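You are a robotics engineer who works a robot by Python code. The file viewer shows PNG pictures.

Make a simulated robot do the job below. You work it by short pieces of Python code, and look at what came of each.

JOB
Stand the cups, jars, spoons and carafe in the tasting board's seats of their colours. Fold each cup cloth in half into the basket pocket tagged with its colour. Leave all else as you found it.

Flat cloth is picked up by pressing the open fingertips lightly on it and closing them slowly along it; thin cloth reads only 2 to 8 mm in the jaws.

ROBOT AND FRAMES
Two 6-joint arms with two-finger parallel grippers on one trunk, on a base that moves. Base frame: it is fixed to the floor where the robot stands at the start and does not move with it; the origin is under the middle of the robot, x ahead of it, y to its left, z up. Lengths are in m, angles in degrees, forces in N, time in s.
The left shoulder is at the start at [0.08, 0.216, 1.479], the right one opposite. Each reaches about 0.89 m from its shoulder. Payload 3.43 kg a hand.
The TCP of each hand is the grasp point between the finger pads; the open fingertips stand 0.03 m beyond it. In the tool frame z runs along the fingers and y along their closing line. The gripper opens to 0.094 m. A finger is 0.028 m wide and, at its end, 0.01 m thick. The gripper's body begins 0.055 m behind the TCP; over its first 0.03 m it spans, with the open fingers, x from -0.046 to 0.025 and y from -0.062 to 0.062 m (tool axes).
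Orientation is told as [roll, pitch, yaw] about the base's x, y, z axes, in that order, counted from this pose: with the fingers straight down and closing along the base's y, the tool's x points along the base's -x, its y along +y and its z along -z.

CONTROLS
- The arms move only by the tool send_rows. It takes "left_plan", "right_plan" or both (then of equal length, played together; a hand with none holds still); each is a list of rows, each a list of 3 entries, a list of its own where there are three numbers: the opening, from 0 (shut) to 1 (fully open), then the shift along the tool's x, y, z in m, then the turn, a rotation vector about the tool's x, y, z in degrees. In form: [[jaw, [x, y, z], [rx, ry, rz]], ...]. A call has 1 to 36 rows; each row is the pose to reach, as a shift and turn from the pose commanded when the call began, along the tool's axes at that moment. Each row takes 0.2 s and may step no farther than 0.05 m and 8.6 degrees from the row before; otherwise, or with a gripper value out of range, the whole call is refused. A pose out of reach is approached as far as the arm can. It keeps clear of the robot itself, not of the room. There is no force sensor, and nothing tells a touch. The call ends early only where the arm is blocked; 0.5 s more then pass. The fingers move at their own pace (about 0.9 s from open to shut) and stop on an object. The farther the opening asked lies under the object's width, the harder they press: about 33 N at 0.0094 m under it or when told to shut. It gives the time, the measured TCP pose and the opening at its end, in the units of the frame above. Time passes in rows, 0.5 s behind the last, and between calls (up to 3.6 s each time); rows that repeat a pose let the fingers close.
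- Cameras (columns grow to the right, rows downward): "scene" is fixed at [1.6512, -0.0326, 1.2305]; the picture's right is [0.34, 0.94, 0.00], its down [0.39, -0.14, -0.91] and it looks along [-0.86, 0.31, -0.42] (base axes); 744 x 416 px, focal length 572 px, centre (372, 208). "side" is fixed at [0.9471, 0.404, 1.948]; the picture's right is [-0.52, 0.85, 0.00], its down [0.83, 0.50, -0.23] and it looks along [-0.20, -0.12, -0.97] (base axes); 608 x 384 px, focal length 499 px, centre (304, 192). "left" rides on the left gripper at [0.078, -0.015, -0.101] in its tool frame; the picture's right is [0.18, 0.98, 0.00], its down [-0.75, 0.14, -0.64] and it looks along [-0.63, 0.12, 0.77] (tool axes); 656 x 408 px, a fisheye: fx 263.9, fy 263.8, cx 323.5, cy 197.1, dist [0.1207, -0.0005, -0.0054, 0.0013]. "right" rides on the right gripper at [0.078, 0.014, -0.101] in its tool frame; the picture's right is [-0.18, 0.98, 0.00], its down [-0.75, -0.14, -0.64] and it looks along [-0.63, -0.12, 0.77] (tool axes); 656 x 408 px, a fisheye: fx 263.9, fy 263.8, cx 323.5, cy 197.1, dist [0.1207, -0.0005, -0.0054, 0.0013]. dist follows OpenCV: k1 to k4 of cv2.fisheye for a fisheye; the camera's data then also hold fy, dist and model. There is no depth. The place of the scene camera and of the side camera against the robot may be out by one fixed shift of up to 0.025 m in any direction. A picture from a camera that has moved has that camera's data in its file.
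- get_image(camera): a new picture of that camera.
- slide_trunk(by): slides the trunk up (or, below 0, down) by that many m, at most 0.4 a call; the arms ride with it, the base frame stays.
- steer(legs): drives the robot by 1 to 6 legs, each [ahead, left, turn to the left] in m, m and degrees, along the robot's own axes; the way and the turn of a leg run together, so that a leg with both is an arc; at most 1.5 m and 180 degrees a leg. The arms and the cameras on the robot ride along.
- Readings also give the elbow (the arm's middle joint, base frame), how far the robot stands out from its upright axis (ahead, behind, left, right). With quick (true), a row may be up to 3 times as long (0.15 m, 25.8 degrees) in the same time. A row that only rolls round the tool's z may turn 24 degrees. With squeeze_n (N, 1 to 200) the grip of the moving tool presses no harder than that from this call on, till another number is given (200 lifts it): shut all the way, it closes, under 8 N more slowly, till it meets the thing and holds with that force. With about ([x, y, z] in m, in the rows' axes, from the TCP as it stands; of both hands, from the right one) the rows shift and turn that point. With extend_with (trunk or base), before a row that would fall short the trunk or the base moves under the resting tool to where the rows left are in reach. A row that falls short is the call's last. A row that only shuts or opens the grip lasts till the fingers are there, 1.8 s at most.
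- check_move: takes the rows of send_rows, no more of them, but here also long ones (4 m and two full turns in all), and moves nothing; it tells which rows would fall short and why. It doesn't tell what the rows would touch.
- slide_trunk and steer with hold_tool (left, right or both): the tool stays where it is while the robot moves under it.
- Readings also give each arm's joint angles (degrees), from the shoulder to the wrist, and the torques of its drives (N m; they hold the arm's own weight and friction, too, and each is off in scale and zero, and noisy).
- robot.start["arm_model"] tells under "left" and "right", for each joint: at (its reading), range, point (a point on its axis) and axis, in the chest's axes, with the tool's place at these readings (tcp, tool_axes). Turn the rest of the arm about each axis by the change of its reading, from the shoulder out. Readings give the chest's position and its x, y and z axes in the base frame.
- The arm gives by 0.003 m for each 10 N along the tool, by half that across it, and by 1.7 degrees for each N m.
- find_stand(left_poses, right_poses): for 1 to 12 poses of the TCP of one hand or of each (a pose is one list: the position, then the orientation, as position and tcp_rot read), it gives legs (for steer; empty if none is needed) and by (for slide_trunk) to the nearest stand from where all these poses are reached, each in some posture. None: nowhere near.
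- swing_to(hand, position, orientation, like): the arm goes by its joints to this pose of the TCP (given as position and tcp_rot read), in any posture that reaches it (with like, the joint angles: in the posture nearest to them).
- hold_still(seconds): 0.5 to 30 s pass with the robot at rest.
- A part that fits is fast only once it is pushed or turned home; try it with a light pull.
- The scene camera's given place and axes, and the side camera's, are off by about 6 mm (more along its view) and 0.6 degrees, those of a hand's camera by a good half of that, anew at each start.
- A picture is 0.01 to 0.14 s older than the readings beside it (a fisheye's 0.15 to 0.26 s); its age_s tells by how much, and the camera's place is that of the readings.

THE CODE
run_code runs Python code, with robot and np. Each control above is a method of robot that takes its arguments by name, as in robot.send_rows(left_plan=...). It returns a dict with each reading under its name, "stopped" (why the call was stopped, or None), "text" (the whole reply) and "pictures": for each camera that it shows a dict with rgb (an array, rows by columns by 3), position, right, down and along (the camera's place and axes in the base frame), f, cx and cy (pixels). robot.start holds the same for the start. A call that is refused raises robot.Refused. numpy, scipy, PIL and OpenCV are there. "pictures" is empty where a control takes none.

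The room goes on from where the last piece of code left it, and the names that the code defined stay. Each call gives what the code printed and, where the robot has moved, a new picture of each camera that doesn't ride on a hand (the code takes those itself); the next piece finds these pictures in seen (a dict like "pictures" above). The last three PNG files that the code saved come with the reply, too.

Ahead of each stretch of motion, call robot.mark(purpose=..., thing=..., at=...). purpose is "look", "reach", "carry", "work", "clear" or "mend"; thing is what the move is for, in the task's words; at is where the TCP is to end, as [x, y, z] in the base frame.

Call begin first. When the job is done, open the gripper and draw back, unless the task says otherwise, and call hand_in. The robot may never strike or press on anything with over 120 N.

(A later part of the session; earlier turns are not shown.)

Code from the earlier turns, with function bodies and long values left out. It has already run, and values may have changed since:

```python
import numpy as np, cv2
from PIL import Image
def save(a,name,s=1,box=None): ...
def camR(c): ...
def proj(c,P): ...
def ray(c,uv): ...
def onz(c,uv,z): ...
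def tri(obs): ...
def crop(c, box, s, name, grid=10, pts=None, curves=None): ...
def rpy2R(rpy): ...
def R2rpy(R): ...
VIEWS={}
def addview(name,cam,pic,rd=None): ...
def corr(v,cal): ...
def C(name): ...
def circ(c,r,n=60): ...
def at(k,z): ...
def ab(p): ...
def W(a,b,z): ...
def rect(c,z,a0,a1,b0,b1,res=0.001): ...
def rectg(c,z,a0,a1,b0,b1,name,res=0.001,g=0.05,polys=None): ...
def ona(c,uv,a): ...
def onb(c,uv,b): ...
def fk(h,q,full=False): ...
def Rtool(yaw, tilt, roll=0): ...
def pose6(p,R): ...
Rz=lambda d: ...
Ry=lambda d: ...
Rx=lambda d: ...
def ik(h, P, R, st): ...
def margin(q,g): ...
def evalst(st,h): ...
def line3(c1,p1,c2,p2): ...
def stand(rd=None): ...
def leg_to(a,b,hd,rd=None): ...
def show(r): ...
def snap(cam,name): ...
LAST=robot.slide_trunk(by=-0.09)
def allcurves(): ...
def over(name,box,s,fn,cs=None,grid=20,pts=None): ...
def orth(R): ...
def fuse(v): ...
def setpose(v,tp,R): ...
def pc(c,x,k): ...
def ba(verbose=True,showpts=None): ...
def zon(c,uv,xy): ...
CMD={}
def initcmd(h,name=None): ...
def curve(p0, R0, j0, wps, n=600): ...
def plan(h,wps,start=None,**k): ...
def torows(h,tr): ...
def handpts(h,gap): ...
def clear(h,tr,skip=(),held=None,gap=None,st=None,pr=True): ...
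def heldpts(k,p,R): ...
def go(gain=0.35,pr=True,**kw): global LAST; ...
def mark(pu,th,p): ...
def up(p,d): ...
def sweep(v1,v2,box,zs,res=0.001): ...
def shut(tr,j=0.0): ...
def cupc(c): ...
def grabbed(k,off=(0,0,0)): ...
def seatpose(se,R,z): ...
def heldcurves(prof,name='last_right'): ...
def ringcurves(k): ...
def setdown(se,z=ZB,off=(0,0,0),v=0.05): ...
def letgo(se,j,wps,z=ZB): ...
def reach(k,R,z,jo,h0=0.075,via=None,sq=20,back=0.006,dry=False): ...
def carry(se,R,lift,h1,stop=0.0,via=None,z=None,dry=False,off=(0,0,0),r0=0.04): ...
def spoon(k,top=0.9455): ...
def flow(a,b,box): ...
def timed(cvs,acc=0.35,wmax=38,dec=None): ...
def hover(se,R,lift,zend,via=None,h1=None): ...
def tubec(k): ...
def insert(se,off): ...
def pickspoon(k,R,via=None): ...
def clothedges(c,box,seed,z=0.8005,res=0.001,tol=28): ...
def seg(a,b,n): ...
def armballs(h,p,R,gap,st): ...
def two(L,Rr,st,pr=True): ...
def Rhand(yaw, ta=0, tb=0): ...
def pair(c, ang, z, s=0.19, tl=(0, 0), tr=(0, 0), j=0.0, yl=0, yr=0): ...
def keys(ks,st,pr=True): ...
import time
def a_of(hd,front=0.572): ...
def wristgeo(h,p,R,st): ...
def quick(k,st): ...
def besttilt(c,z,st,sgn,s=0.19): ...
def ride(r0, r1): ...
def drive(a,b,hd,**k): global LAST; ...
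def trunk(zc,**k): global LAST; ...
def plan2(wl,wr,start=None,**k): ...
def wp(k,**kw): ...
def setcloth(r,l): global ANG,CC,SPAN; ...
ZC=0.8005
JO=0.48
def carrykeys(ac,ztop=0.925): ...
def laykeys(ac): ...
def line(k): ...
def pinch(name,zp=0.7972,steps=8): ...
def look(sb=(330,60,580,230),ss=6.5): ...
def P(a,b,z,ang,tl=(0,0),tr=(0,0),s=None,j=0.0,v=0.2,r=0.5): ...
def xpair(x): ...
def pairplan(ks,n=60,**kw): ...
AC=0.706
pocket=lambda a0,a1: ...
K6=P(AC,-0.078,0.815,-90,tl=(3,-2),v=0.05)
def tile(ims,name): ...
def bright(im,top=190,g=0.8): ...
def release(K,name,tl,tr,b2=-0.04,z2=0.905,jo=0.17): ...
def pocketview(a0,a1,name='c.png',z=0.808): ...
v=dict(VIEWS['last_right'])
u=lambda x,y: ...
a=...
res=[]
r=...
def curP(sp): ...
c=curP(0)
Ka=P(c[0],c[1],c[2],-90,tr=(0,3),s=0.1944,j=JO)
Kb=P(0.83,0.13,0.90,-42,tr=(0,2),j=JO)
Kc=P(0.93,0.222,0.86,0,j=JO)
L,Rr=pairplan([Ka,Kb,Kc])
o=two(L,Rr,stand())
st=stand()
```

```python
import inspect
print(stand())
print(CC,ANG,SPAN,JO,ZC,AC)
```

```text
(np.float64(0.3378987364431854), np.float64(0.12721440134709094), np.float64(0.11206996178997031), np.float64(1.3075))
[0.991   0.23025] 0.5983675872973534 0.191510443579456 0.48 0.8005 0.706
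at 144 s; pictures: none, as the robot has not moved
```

```python
snap('scene','s'); snap('side','sd'); fuse(snap('left','last_left')); fuse(snap('right','last_right'))
crop(VIEWS['s'],(0,0,744,416),2,'a.png',0)
crop(VIEWS['sd'],(0,0,608,384),2.4,'b.png',0)
tile([Image.fromarray(VIEWS['last_left']['rgb']),Image.fromarray(VIEWS['last_right']['rgb'])],'c.png')
print(LAST['text'])
```

```text
time_s: 144.0
left_position: [0.7215, 0.6682, 0.892]
left_tcp_rot: [0.0, 0.2, -66.1]
left_finger_gap: 0.0447
left_joint angles: [-3.2, 28.6, 0.0, 84.4, -0.3, -112.9, -87.3]
left_joint torques: [-0.21, 11.07, -0.19, 6.22, 0.17, 0.06, -0.08]
left_elbow: [0.4351, 0.5582, 1.005]
left hand out of reach, approached as far as the arm can: row 1
right_position: [0.7974, 0.4922, 0.8914]
right_tcp_rot: [-0.1, -0.2, 114.2]
right_finger_gap: 0.0451
right_joint angles: [-22.4, 35.1, 0.0, 73.0, 0.1, -108.1, -67.5]
right_joint torques: [-0.32, 19.23, -0.06, 7.02, 0.43, 0.04, -0.06]
right_elbow: [0.5817, 0.2621, 1.0303]
trunk travel left (down, up): [-0.638, 0.202]
robot x, y, heading: [0.2535, 0.2565, 24.4]
stands out: [0.641, 0.41, 0.349, 0.337]
chest position: [0.2565, 0.2541, 1.3075]
chest axes: [[0.912, 0.4101, -0.0003], [-0.4101, 0.912, 0.0], [0.0003, 0.0002, 1.0]]
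at 144 s; pictures: a.png, b.png, c.png
```

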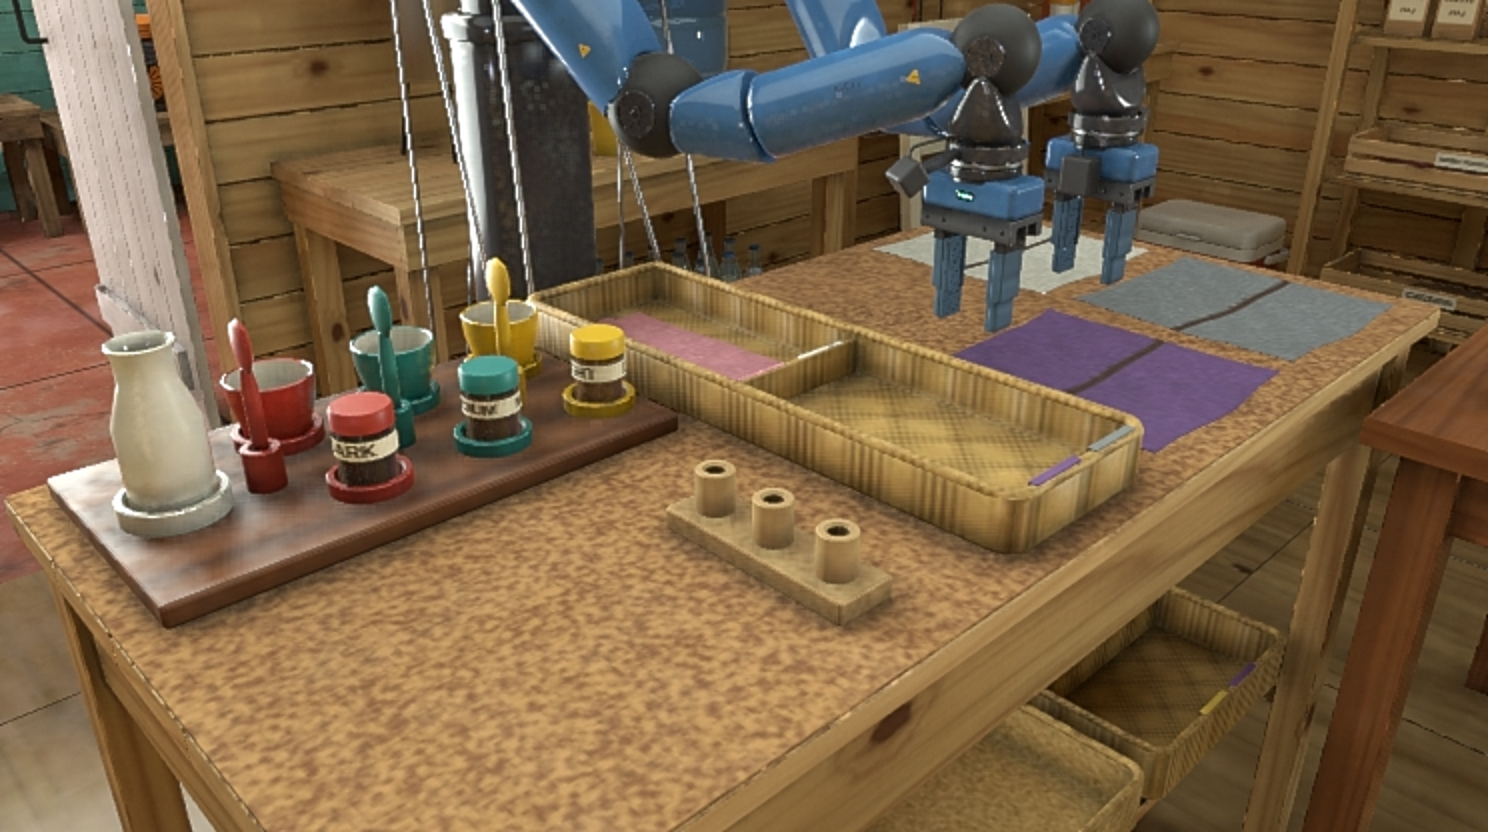

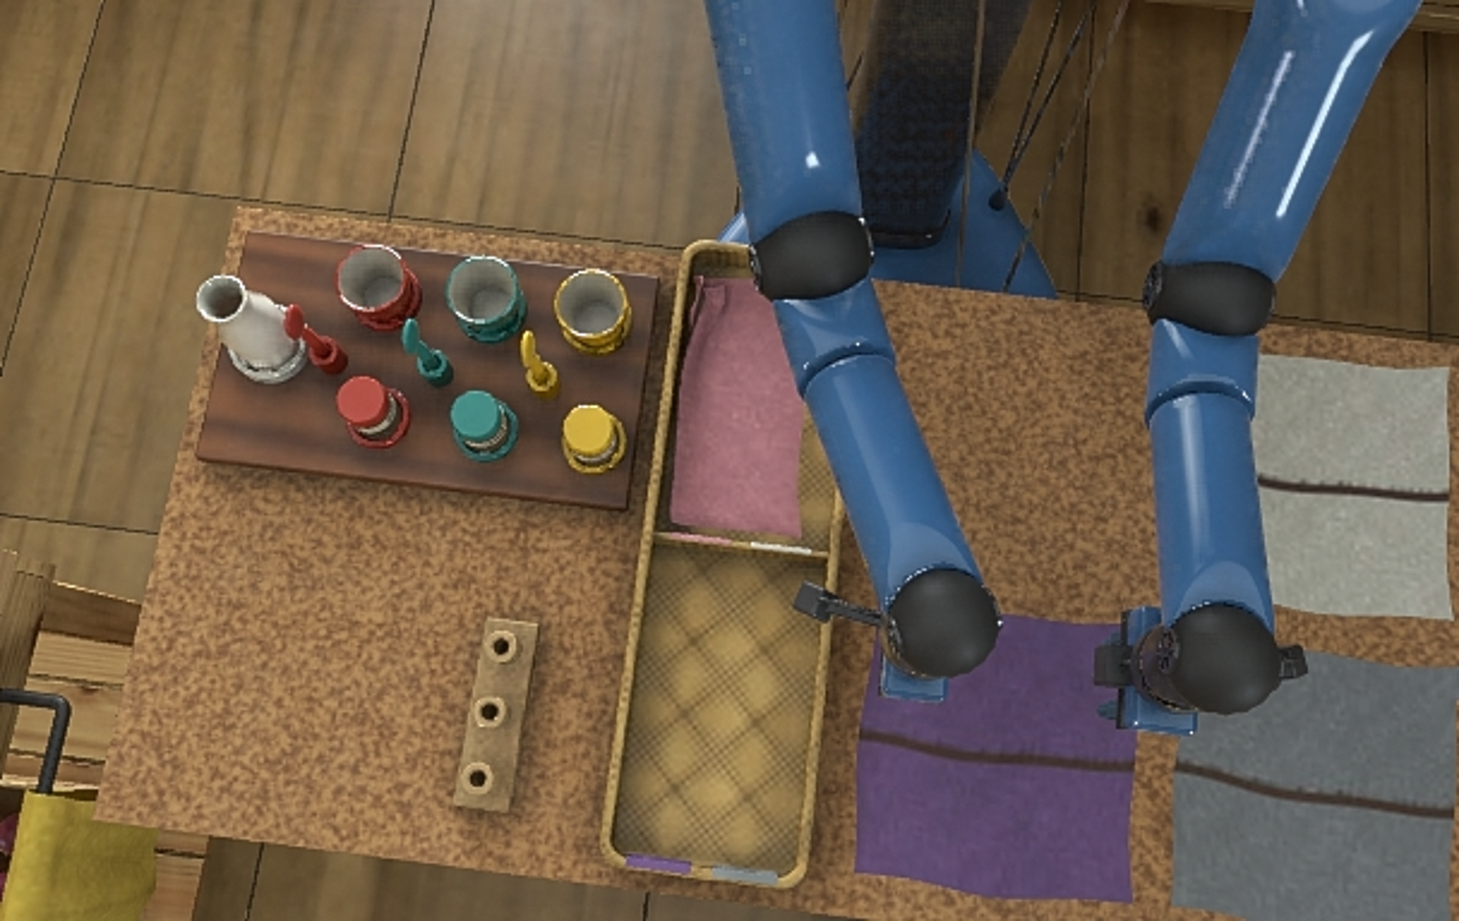

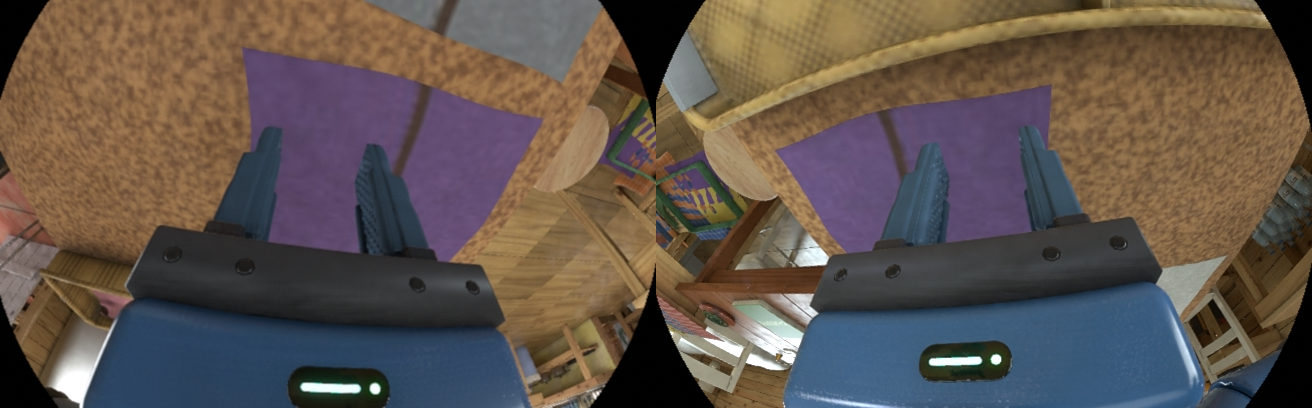

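```python
st=stand()
for z in (0.86,ZC+0.005,0.7972,0.905):
    k=pair(CC,ANG,z,SPAN,j=JO); print(z,quick(k,st)); keys([k],st)
```

```text
0.86 (np.float64(10.069984350802045), np.float64(18.368388872056883), np.float64(0.09951044357945592), np.float64(0.0615165477150936))
1 rows {'jl': (10.07, 0), 'jr': (18.368, 0), 'arms': (0.1, 0), 'basket': (0.059, 0), 'thing': ((0.229, 0), 'jarY')}
0.8055 (np.float64(19.28917528416048), np.float64(9.042419859968598), np.float64(0.09951044357945592), np.float64(0.05828145426899266))
1 rows {'jl': (19.289, 0), 'jr': (9.042, 0), 'arms': (0.1, 0), 'basket': (0.058, 0), 'thing': ((0.236, 0), 'jarY')}
0.7972 (np.float64(20.821769798510118), np.float64(6.70084385184142), np.float64(0.09951044357945592), np.float64(0.05742408886219915))
1 rows {'jl': (20.822, 0), 'jr': (6.701, 0), 'arms': (0.1, 0), 'basket': (0.057, 0), 'thing': ((0.239, 0), 'jarY')}
0.905 (np.float64(3.2680819762667994), np.float64(10.955424538417702), np.float64(0.09951044357945592), np.float64(0.08697290177281312))
1 rows {'jl': (3.268, 0), 'jr': (10.955, 0), 'arms': (0.1, 0), 'basket': (0.081, 0), 'thing': ((0.232, 0), 'jarY')}
at 144 s; pictures: none, as the robot has not moved
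```

```python
def pinchpolys():
    out=[]
    for sg in(1,-1):
        e=np.array([-np.sin(np.radians(ANG)),np.cos(np.radians(ANG))]); n=np.array([e[1],-e[0]]); c=CC+sg*e*SPAN/2; g=JO*0.094/2
        out.append([c+n*g+e*0.014,c+n*g-e*0.014,c-n*g-e*0.014,c-n*g+e*0.014,c+n*g+e*0.014])
    return out
tile([bright(rectg(C(v),ZC,0.84,1.16,0.07,0.39,None,0.0006,0.02,pinchpolys())) for v in('last_left','sd','last_right')],'a.png')
```

```text
at 144 s; pictures: a.png
```

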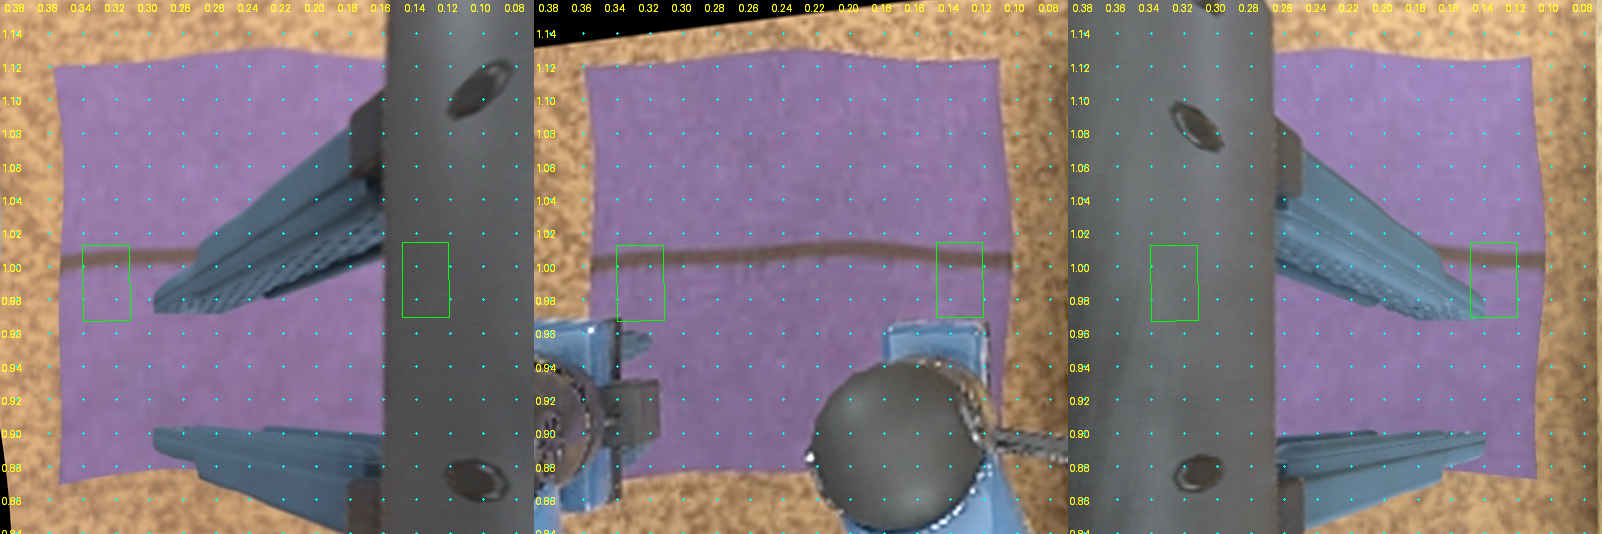

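```python
k1=pair(CC,ANG,ZC+0.035,SPAN,j=JO); k2=pair(CC,ANG,ZC+0.005,SPAN,j=JO)
L,Rr=plan2([wp(k1[0],v=0.18,r=0.025),wp(k2[0],v=0.08)],[wp(k1[1],v=0.18,r=0.025),wp(k2[1],v=0.08)],dec=7)
two(L,Rr,stand())
for l in L: print(ab(l[0]).round(4))
cm=robot.check_move(left_plan=torows('left',L),right_plan=torows('right',Rr)); print(cm['text'])
```

```text
7 rows {'jl': (3.822, 0), 'jr': (9.042, 6), 'arms': (0.099, 1), 'basket': (0.05, 0), 'thing': ((0.18, 0), 'cupY')}
[0.9402 0.3165 0.8881]
[0.9602 0.3203 0.879 ]
[0.9809 0.3243 0.8664]
[0.9886 0.3257 0.8527]
[0.99   0.326  0.8404]
[0.99   0.326  0.8365]
[0.99   0.326  0.8355]
every row is in reach
at 144 s; pictures: scene, side
```

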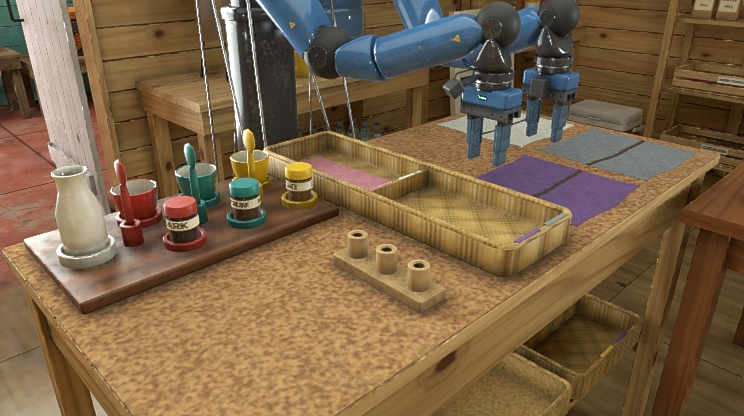

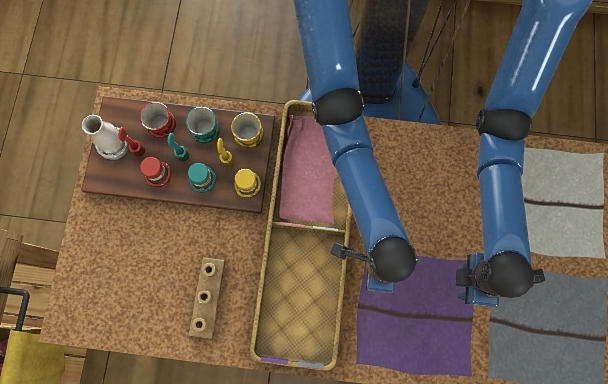

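```python
AF=0.992
st=stand()
print('turn at pick stand')
for b in (0.26,0.28,0.30):
    print(b,besttilt((AF,b),0.93,st,1,SPAN))
print('laying')
for b0 in (-0.05,-0.07,-0.09):
  for zc in (1.3075,1.29):
    s2=(0.34,b0,0,zc)
    print(b0,zc,[besttilt((AF,b),z,s2,1,SPAN) for b,z in((0.09,0.93),(0.04,0.925),(-0.05,0.866),(-0.068,0.815))])
```

```text
turn at pick stand
0.26 (np.float64(1.1), [5.0, -1.0, -1.0, 22.0], [8.446, 9.816, 0.03, 0.141])
0.28 (np.float64(1.1), [3.0, -2.0, 0.0, 23.0], [6.993, 12.083, 0.03, 0.144])
0.3 (np.float64(1.5), [3.0, -0.0, 2.0, 28.0], [7.189, 17.386, 0.04, 0.138])
laying
-0.05 1.3075 [(np.float64(1.0), [3.0, -2.0, 0.0, 22.0], [7.084, 10.624, 0.03, 0.077]), (np.float64(3.0), [5.0, -6.0, 13.0, 14.0], [6.946, 10.463, 0.03, 0.073]), (np.float64(3.0), [16.0, -3.0, 1.0, 15.0], [7.051, 7.115, 0.03, 0.042]), (np.float64(7.5), [21.0, -11.0, 6.0, 7.0], [6.889, 15.101, 0.03, 0.014])]
-0.05 1.29 [(np.float64(1.0), [2.0, -1.0, 1.0, 23.0], [6.905, 9.155, 0.032, 0.077]), (np.float64(1.2), [5.0, -0.0, 4.0, 23.0], [6.961, 6.891, 0.039, 0.065]), (np.float64(2.7), [14.0, -2.0, 4.0, 16.0], [6.894, 6.907, 0.039, 0.036]), (np.float64(7.0), [20.0, -8.0, 13.0, 7.0], [6.805, 17.646, 0.03, 0.014])]
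-0.07 1.3075 [(np.float64(1.2), [3.0, -2.0, 5.0, 22.0], [6.95, 14.351, 0.03, 0.078]), (np.float64(1.4), [4.0, -6.0, 2.0, 17.0], [7.194, 6.98, 0.03, 0.074]), (np.float64(2.6), [14.0, -3.0, 4.0, 14.0], [6.881, 9.931, 0.03, 0.041]), (np.float64(7.0), [19.0, -11.0, 8.0, 7.0], [6.714, 17.626, 0.03, 0.014])]
-0.07 1.29 [(np.float64(1.1), [2.0, -0.0, 1.0, 25.0], [7.03, 11.565, 0.03, 0.076]), (np.float64(1.0), [4.0, -1.0, 3.0, 21.0], [6.954, 6.994, 0.03, 0.064]), (np.float64(2.1), [12.0, -2.0, 3.0, 15.0], [6.904, 6.955, 0.031, 0.035]), (np.float64(5.8), [17.0, -10.0, 7.0, 7.0], [6.931, 13.849, 0.03, 0.014])]
-0.09 1.3075 [(np.float64(1.1), [2.0, -2.0, 1.0, 24.0], [6.992, 15.584, 0.03, 0.076]), (np.float64(1.0), [4.0, -2.0, 2.0, 21.0], [6.978, 10.639, 0.031, 0.073]), (np.float64(2.1), [12.0, -2.0, 1.0, 16.0], [6.908, 10.112, 0.03, 0.041]), (np.float64(7.1), [18.0, -10.0, 13.0, 7.0], [7.133, 21.512, 0.03, 0.014])]
-0.09 1.29 [(np.float64(1.2), [2.0, -1.0, 1.0, 26.0], [7.177, 13.745, 0.03, 0.075]), (np.float64(1.1), [3.0, -0.0, -0.0, 24.0], [8.114, 8.732, 0.033, 0.058]), (np.float64(1.8), [11.0, -1.0, 2.0, 16.0], [6.964, 8.04, 0.03, 0.031]), (np.float64(5.9), [15.0, -10.0, 10.0, 7.0], [6.958, 17.061, 0.03, 0.014])]
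at 144 s; pictures: none, as the robot has not moved
```

```python
mark('reach','purple cup cloth',Rr[-1][0]); go(left=L,right=Rr,gain=0.6)
print(LAST['left_joint torques'],LAST['right_joint torques'])
tile([bright(rectg(C(v),ZC,0.84,1.16,0.07,0.39,None,0.0006,0.02,pinchpolys())) for v in('last_left','last_right')],'a.png')
```

```text
left at [0.9896 0.3258 0.8363] err mm [-0.4 -0.2  0.8] deg [0.16 0.13 0.07] gap 0.0447 chest z 1.3075 stopped None
right at [0.9915 0.1348 0.8346] err mm [-0.5  0.3 -0.9] deg [ 0.09  0.01 -0.49] gap 0.0451 chest z 1.3075 stopped None
[-0.35, 12.43, -0.22, 7.09, 0.09, -0.05, -0.05] [-0.33, 22.42, -0.05, 6.83, 0.4, 0.26, -0.02]
at 146 s; pictures: scene, side, a.png
```

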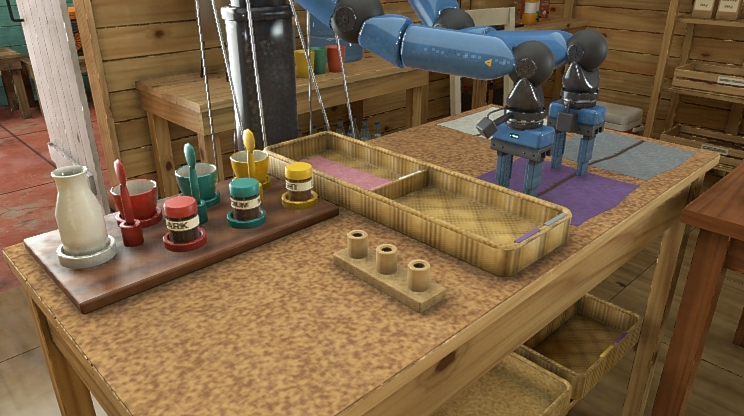

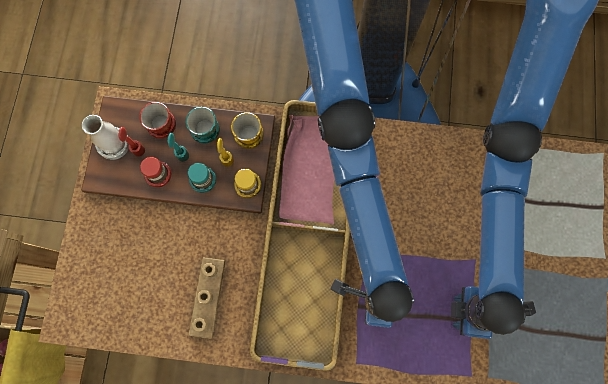

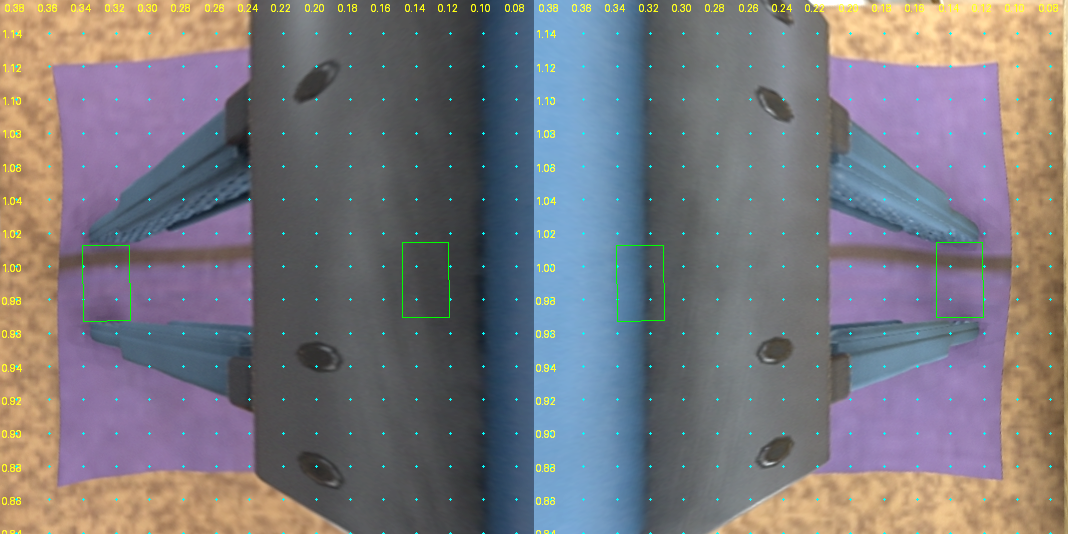

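```python
pinch('purple cup cloth'); look((440,110,680,260))
```

```text
left at [0.9882 0.3259 0.8318] err mm [-1.8 -0.1  4.6] deg [ 0.27 -0.21  0.15] gap 0.002 chest z 1.3075 stopped None
right at [0.992  0.1347 0.8313] err mm [0.  0.2 4.1] deg [ 0.21 -0.31 -0.13] gap 0.0082 chest z 1.3075 stopped None
[-0.42, 10.93, -0.11, 4.94, 0.16, 0.43, -0.04] [-0.35, 18.83, -0.08, 5.47, 0.38, 0.46, -0.04]
at 154 s; pictures: scene, side, a.png, b.png, c.png
```

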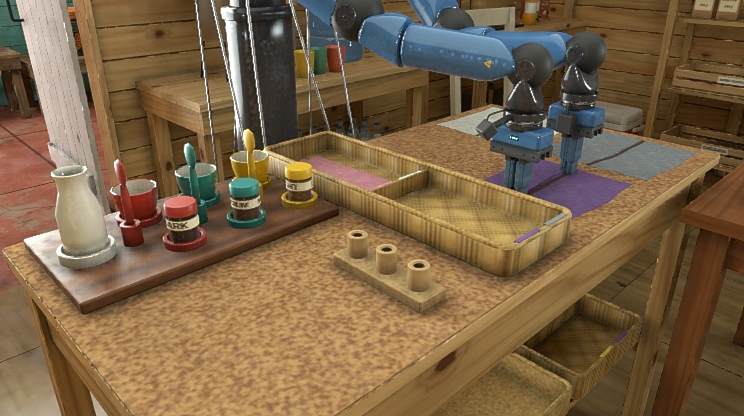

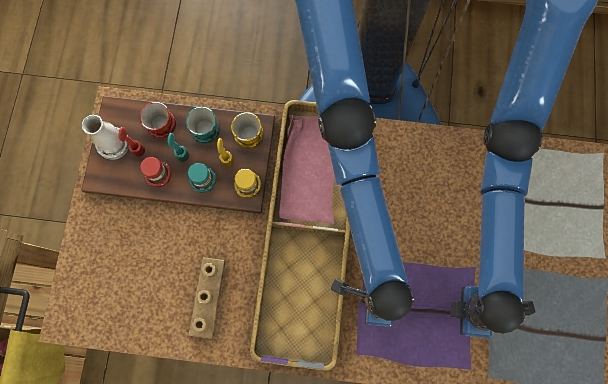

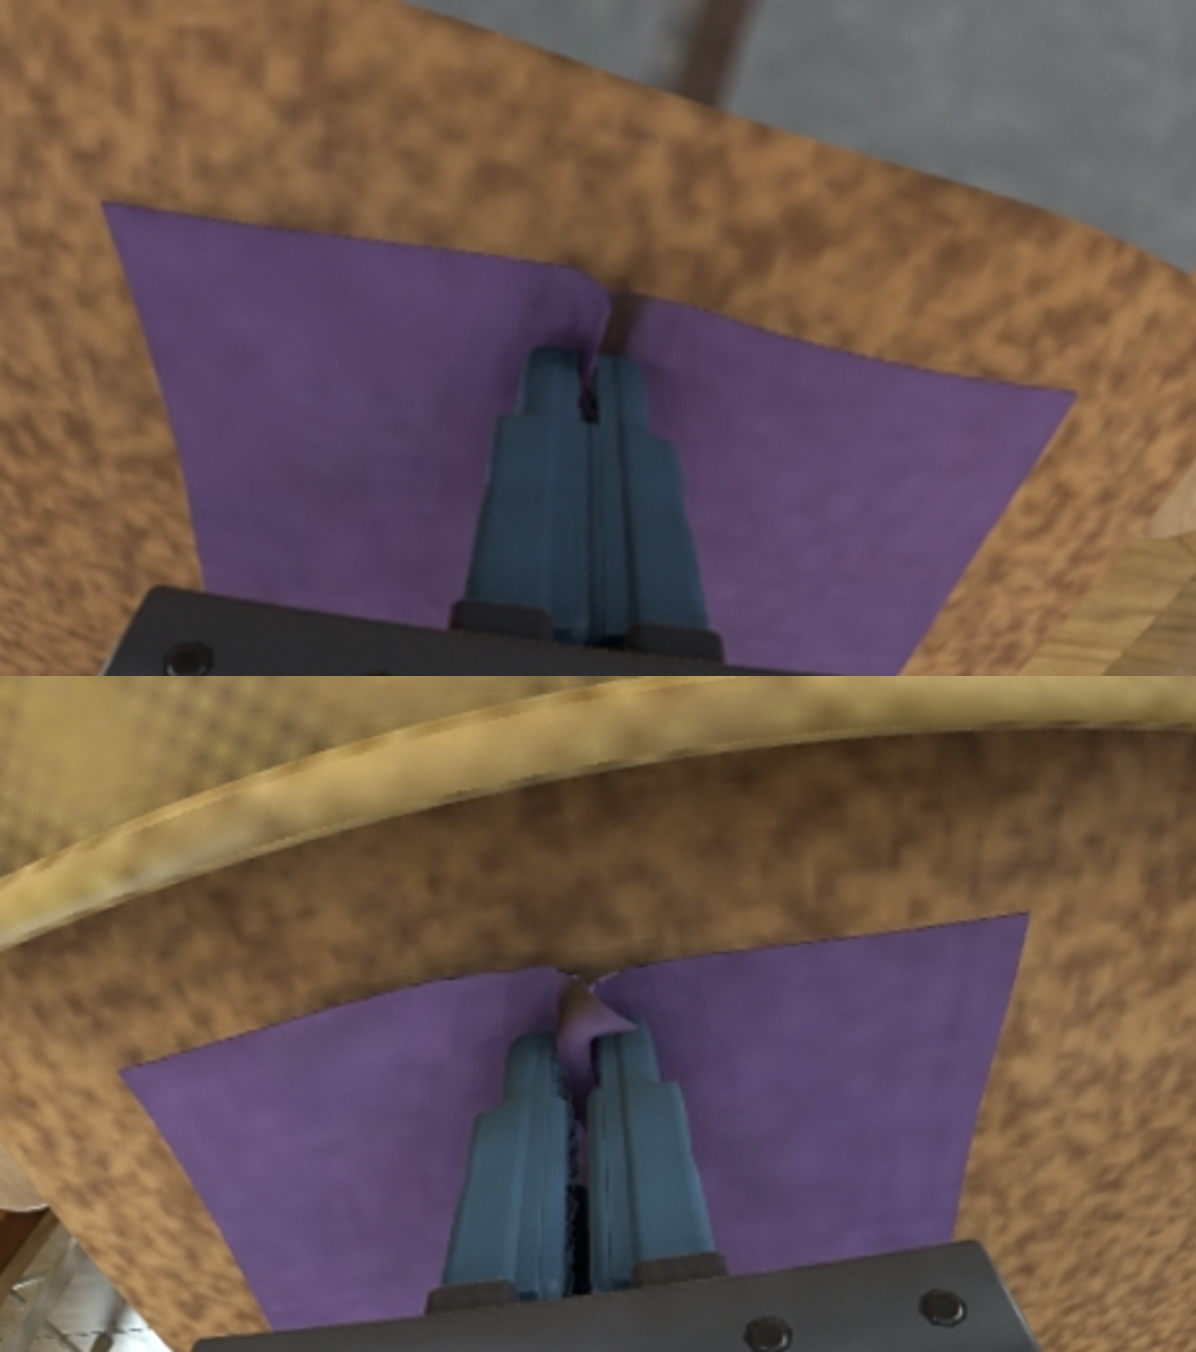

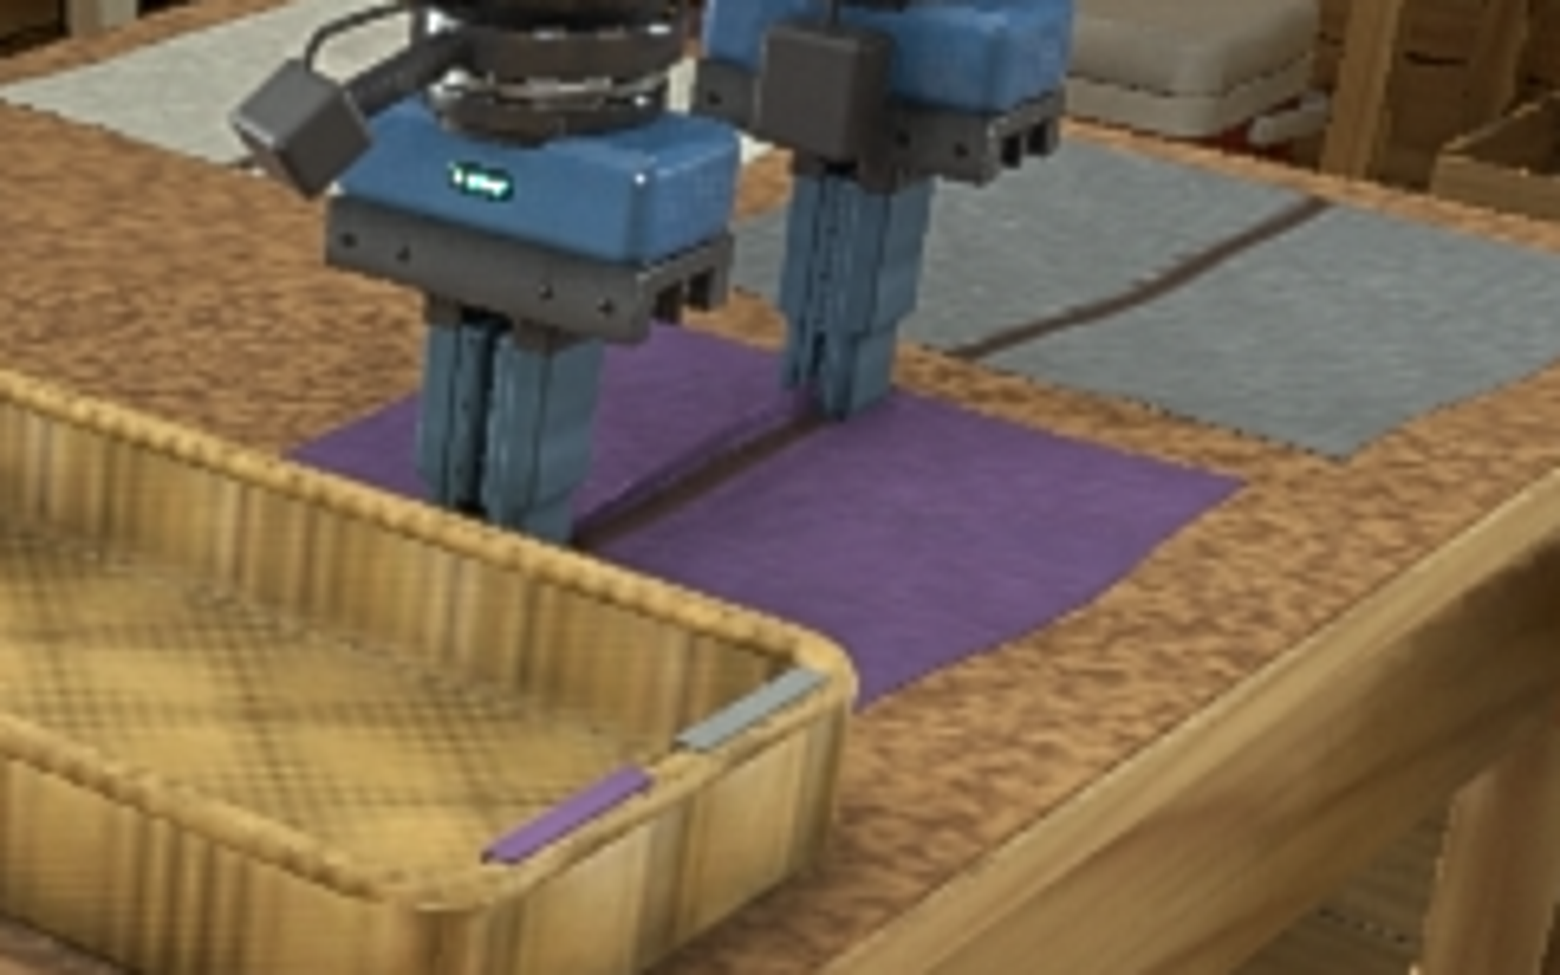

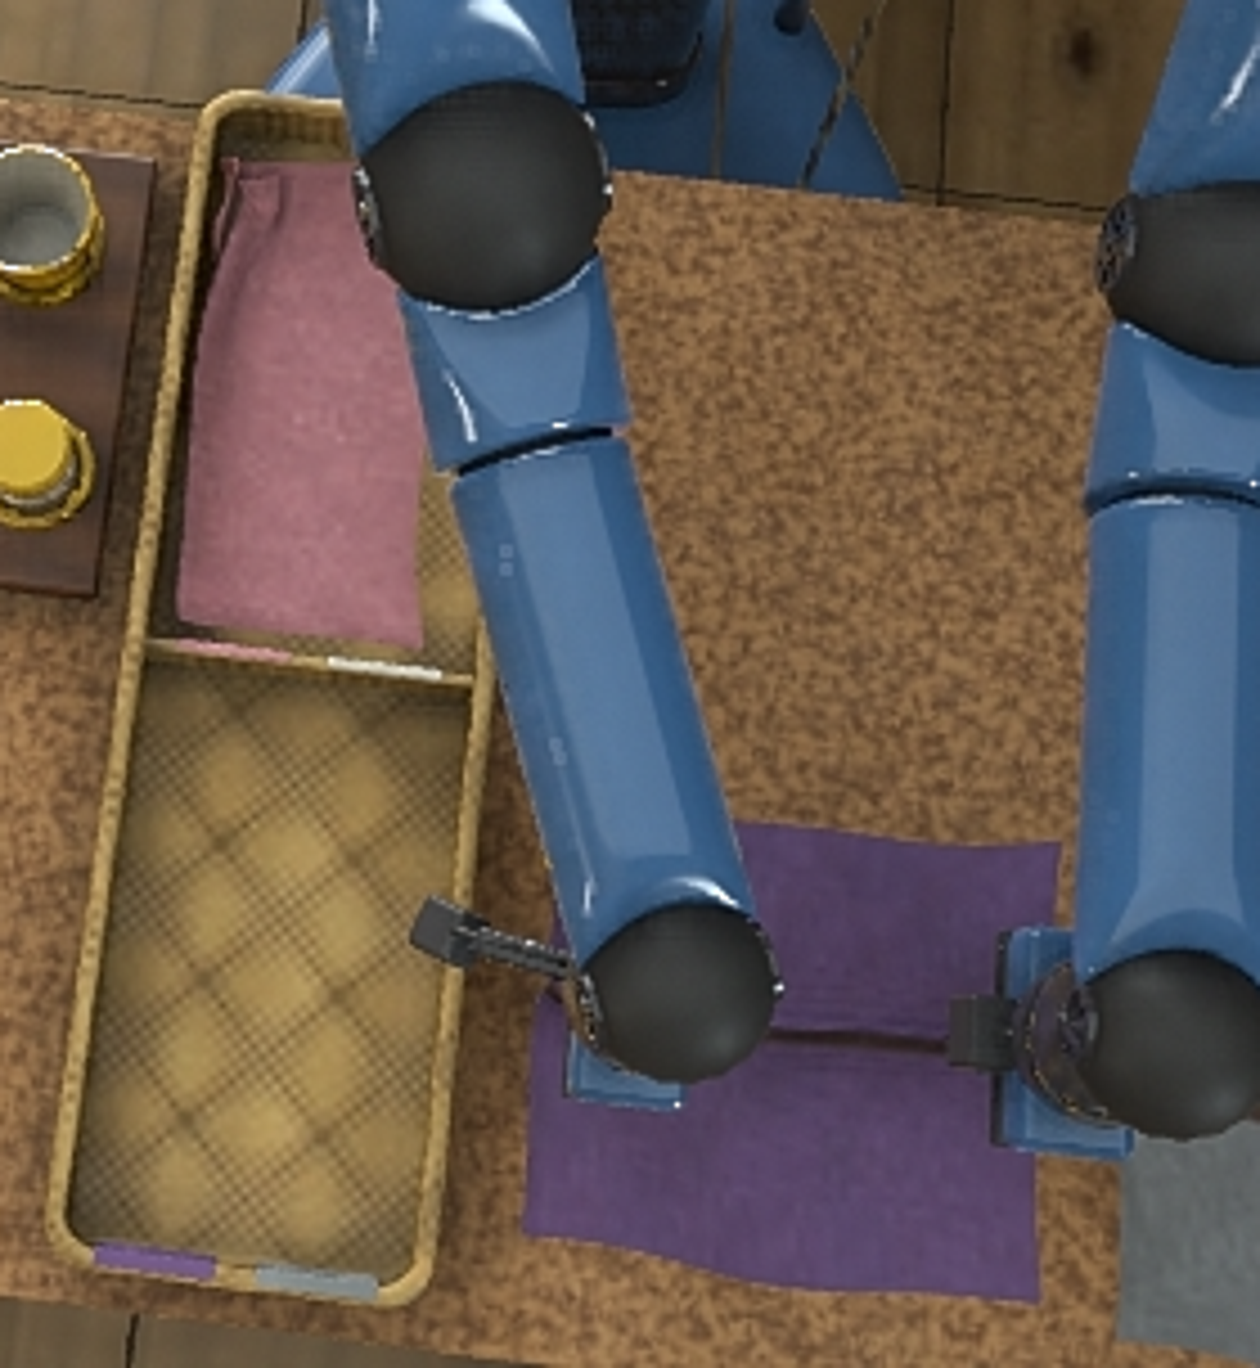

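```python
fuse(snap('left','last_left')); r=robot.get_image(camera='right'); print(r['right_finger_gap'],r['left_finger_gap']); fuse(snap('right','last_right'))
tile([bright(rectg(C(v),ZC,0.84,1.16,0.07,0.39,None,0.0006,0.02)) for v in('last_left','sd','last_right')],'a.png')
a=crop(VIEWS['last_left'],(260,80,400,200),6,None,0); b=crop(VIEWS['last_right'],(260,80,400,200),6,None,0); tile([bright(a),bright(b)],'b.png')
```

```text
Traceback (most recent call last):
  File "code63", line 1, in <module>
    fuse(snap('left','last_left')); r=robot.get_image(camera='right'); print(r['right_finger_gap'],r['left_finger_gap']); fuse(snap('right','last_right'))
                                                                             ~^^^^^^^^^^^^^^^^^^^^
KeyError: 'right_finger_gap'
at 154 s; pictures: none, as the robot has not moved
```

```python
print(r['text']); fuse(snap('right','last_right'))
tile([bright(rectg(C(v),ZC,0.84,1.16,0.07,0.39,None,0.0006,0.02)) for v in('last_left','sd','last_right')],'a.png')
a=crop(VIEWS['last_left'],(260,80,400,200),6,None,0); b=crop(VIEWS['last_right'],(260,80,400,200),6,None,0); tile([bright(a),bright(b)],'b.png')
```

```text
taken
at 154 s; pictures: a.png, b.png
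```

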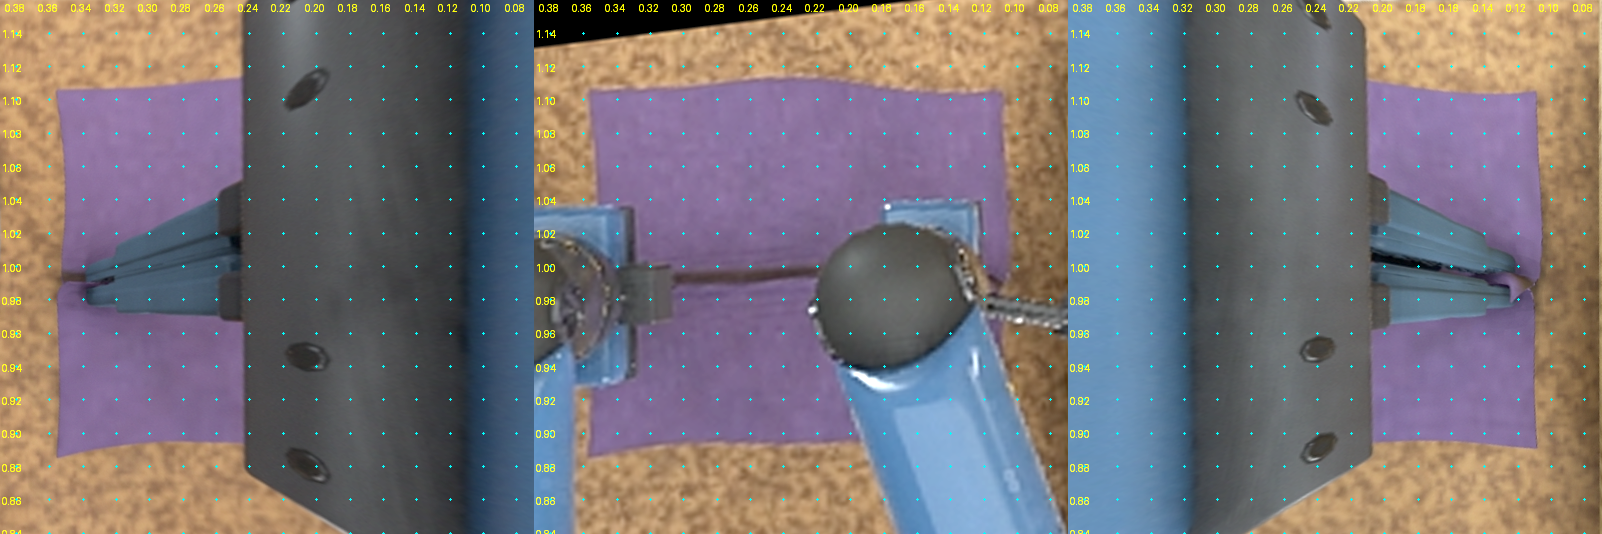

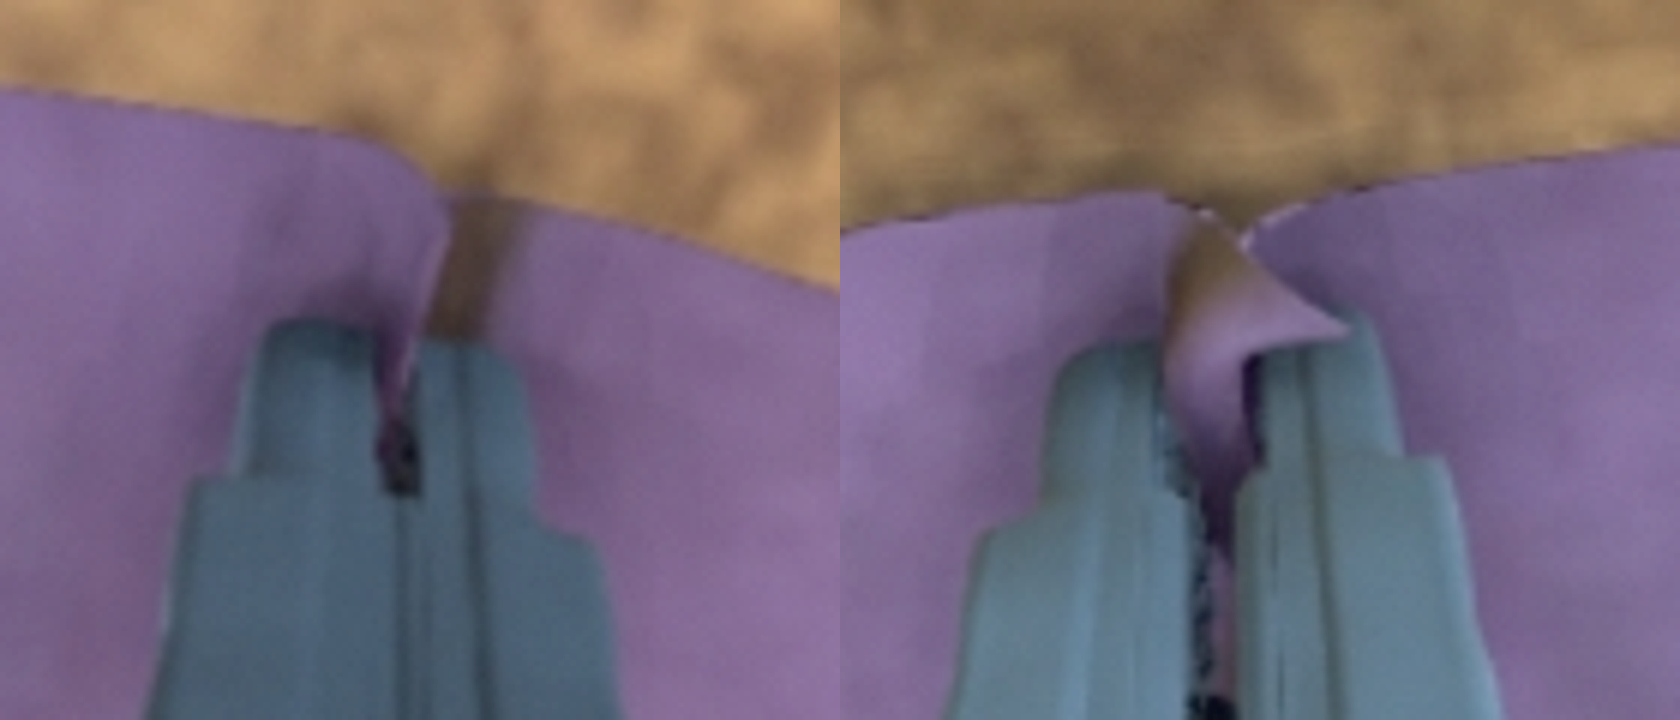

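```python
st=stand()
K0=P(*CC,0.7972,ANG); K1=P(CC[0],CC[1]+0.004,0.905,ANG,tl=(2,0),v=.12,r=.3)
K2=P(AF,0.262,0.932,-45,tl=(4,0),tr=(1,11)); K3=P(AF,0.287,0.932,-90,tl=(3,-2),tr=(1,23.5))
L,Rr=pairplan([K0,K1,K2,K3],acc=0.25,wmax=36,dec=6); two(L,Rr,st)
for l,r in zip(L,Rr): print(np.round(quick([l,r],st),3),ab(l[0]).round(3),ab(r[0]).round(3))
cm=robot.check_move(left_plan=torows('left',L),right_plan=torows('right',Rr)); print(cm['text'])
```

```text
23 rows {'jl': (-3.941, 22), 'jr': (4.25, 11), 'arms': (0.033, 22), 'basket': (0.059, 0), 'thing': ((0.197, 12), 'cupY')}
[19.633  7.473  0.1    0.059] [0.99  0.326 0.836] [0.992 0.135 0.836]
[16.449 12.283  0.1    0.059] [0.99  0.327 0.855] [0.992 0.136 0.855]
[12.637 17.987  0.1    0.061] [0.99  0.328 0.878] [0.992 0.136 0.878]
[ 9.058 17.138  0.1    0.069] [0.989 0.329 0.902] [0.992 0.137 0.902]
[ 6.424 12.846  0.101  0.083] [0.993 0.331 0.925] [0.988 0.139 0.925]
[ 6.043 10.124  0.102  0.092] [1.    0.333 0.936] [0.981 0.142 0.936]
[6.756 8.043 0.105 0.099] [1.009 0.335 0.942] [0.972 0.146 0.942]
[8.065 6.582 0.107 0.105] [1.019 0.337 0.946] [0.962 0.152 0.946]
[9.417 5.481 0.11  0.111] [1.029 0.337 0.95 ] [0.952 0.159 0.949]
[10.855  4.718  0.112  0.119] [1.038 0.336 0.953] [0.943 0.167 0.953]
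[12.381  4.308  0.106  0.127] [1.047 0.334 0.956] [0.934 0.175 0.955]
[13.946  4.25   0.099  0.136] [1.055 0.331 0.958] [0.926 0.185 0.958]
[15.556  4.531  0.09   0.145] [1.063 0.327 0.96 ] [0.919 0.195 0.959]
[17.199  5.141  0.082  0.148] [1.069 0.322 0.961] [0.913 0.206 0.96 ]
[15.098  6.072  0.073  0.146] [1.074 0.317 0.962] [0.907 0.218 0.961]
[11.663  7.312  0.064  0.145] [1.079 0.311 0.962] [0.903 0.23  0.961]
[8.784 8.829 0.055 0.144] [1.082 0.305 0.962] [0.899 0.243 0.96 ]
[ 6.732 10.457  0.047  0.144] [1.085 0.299 0.962] [0.897 0.255 0.96 ]
[ 5.595 11.84   0.041  0.144] [1.086 0.294 0.962] [0.896 0.264 0.96 ]
[ 5.051 12.827  0.037  0.145] [1.086 0.29  0.962] [0.896 0.271 0.96 ]
[ 4.851 13.325  0.035  0.145] [1.086 0.289 0.962] [0.896 0.274 0.96 ]
[ 4.791 13.502  0.034  0.146] [1.086 0.288 0.962] [0.896 0.275 0.96 ]
[ 4.782 13.527  0.034  0.146] [1.086 0.288 0.962] [0.896 0.275 0.96 ]
left hand would fall short: row 22, 23 (row 22: joint 6 at its end (1 is at the shoulder); short by 0.001 m and 3.0 degrees; no clear posture reaches the last pose from here; it does with the base 0.141 m ahead and -0.141 to the left and the trunk moved by 0.15; it does with the tool turned by [28.0, -11.0, 2.0] degrees about the base axes; with extend_with the robot looks for a place from which the rows are in reach)
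at 154 s; pictures: scene, side
```

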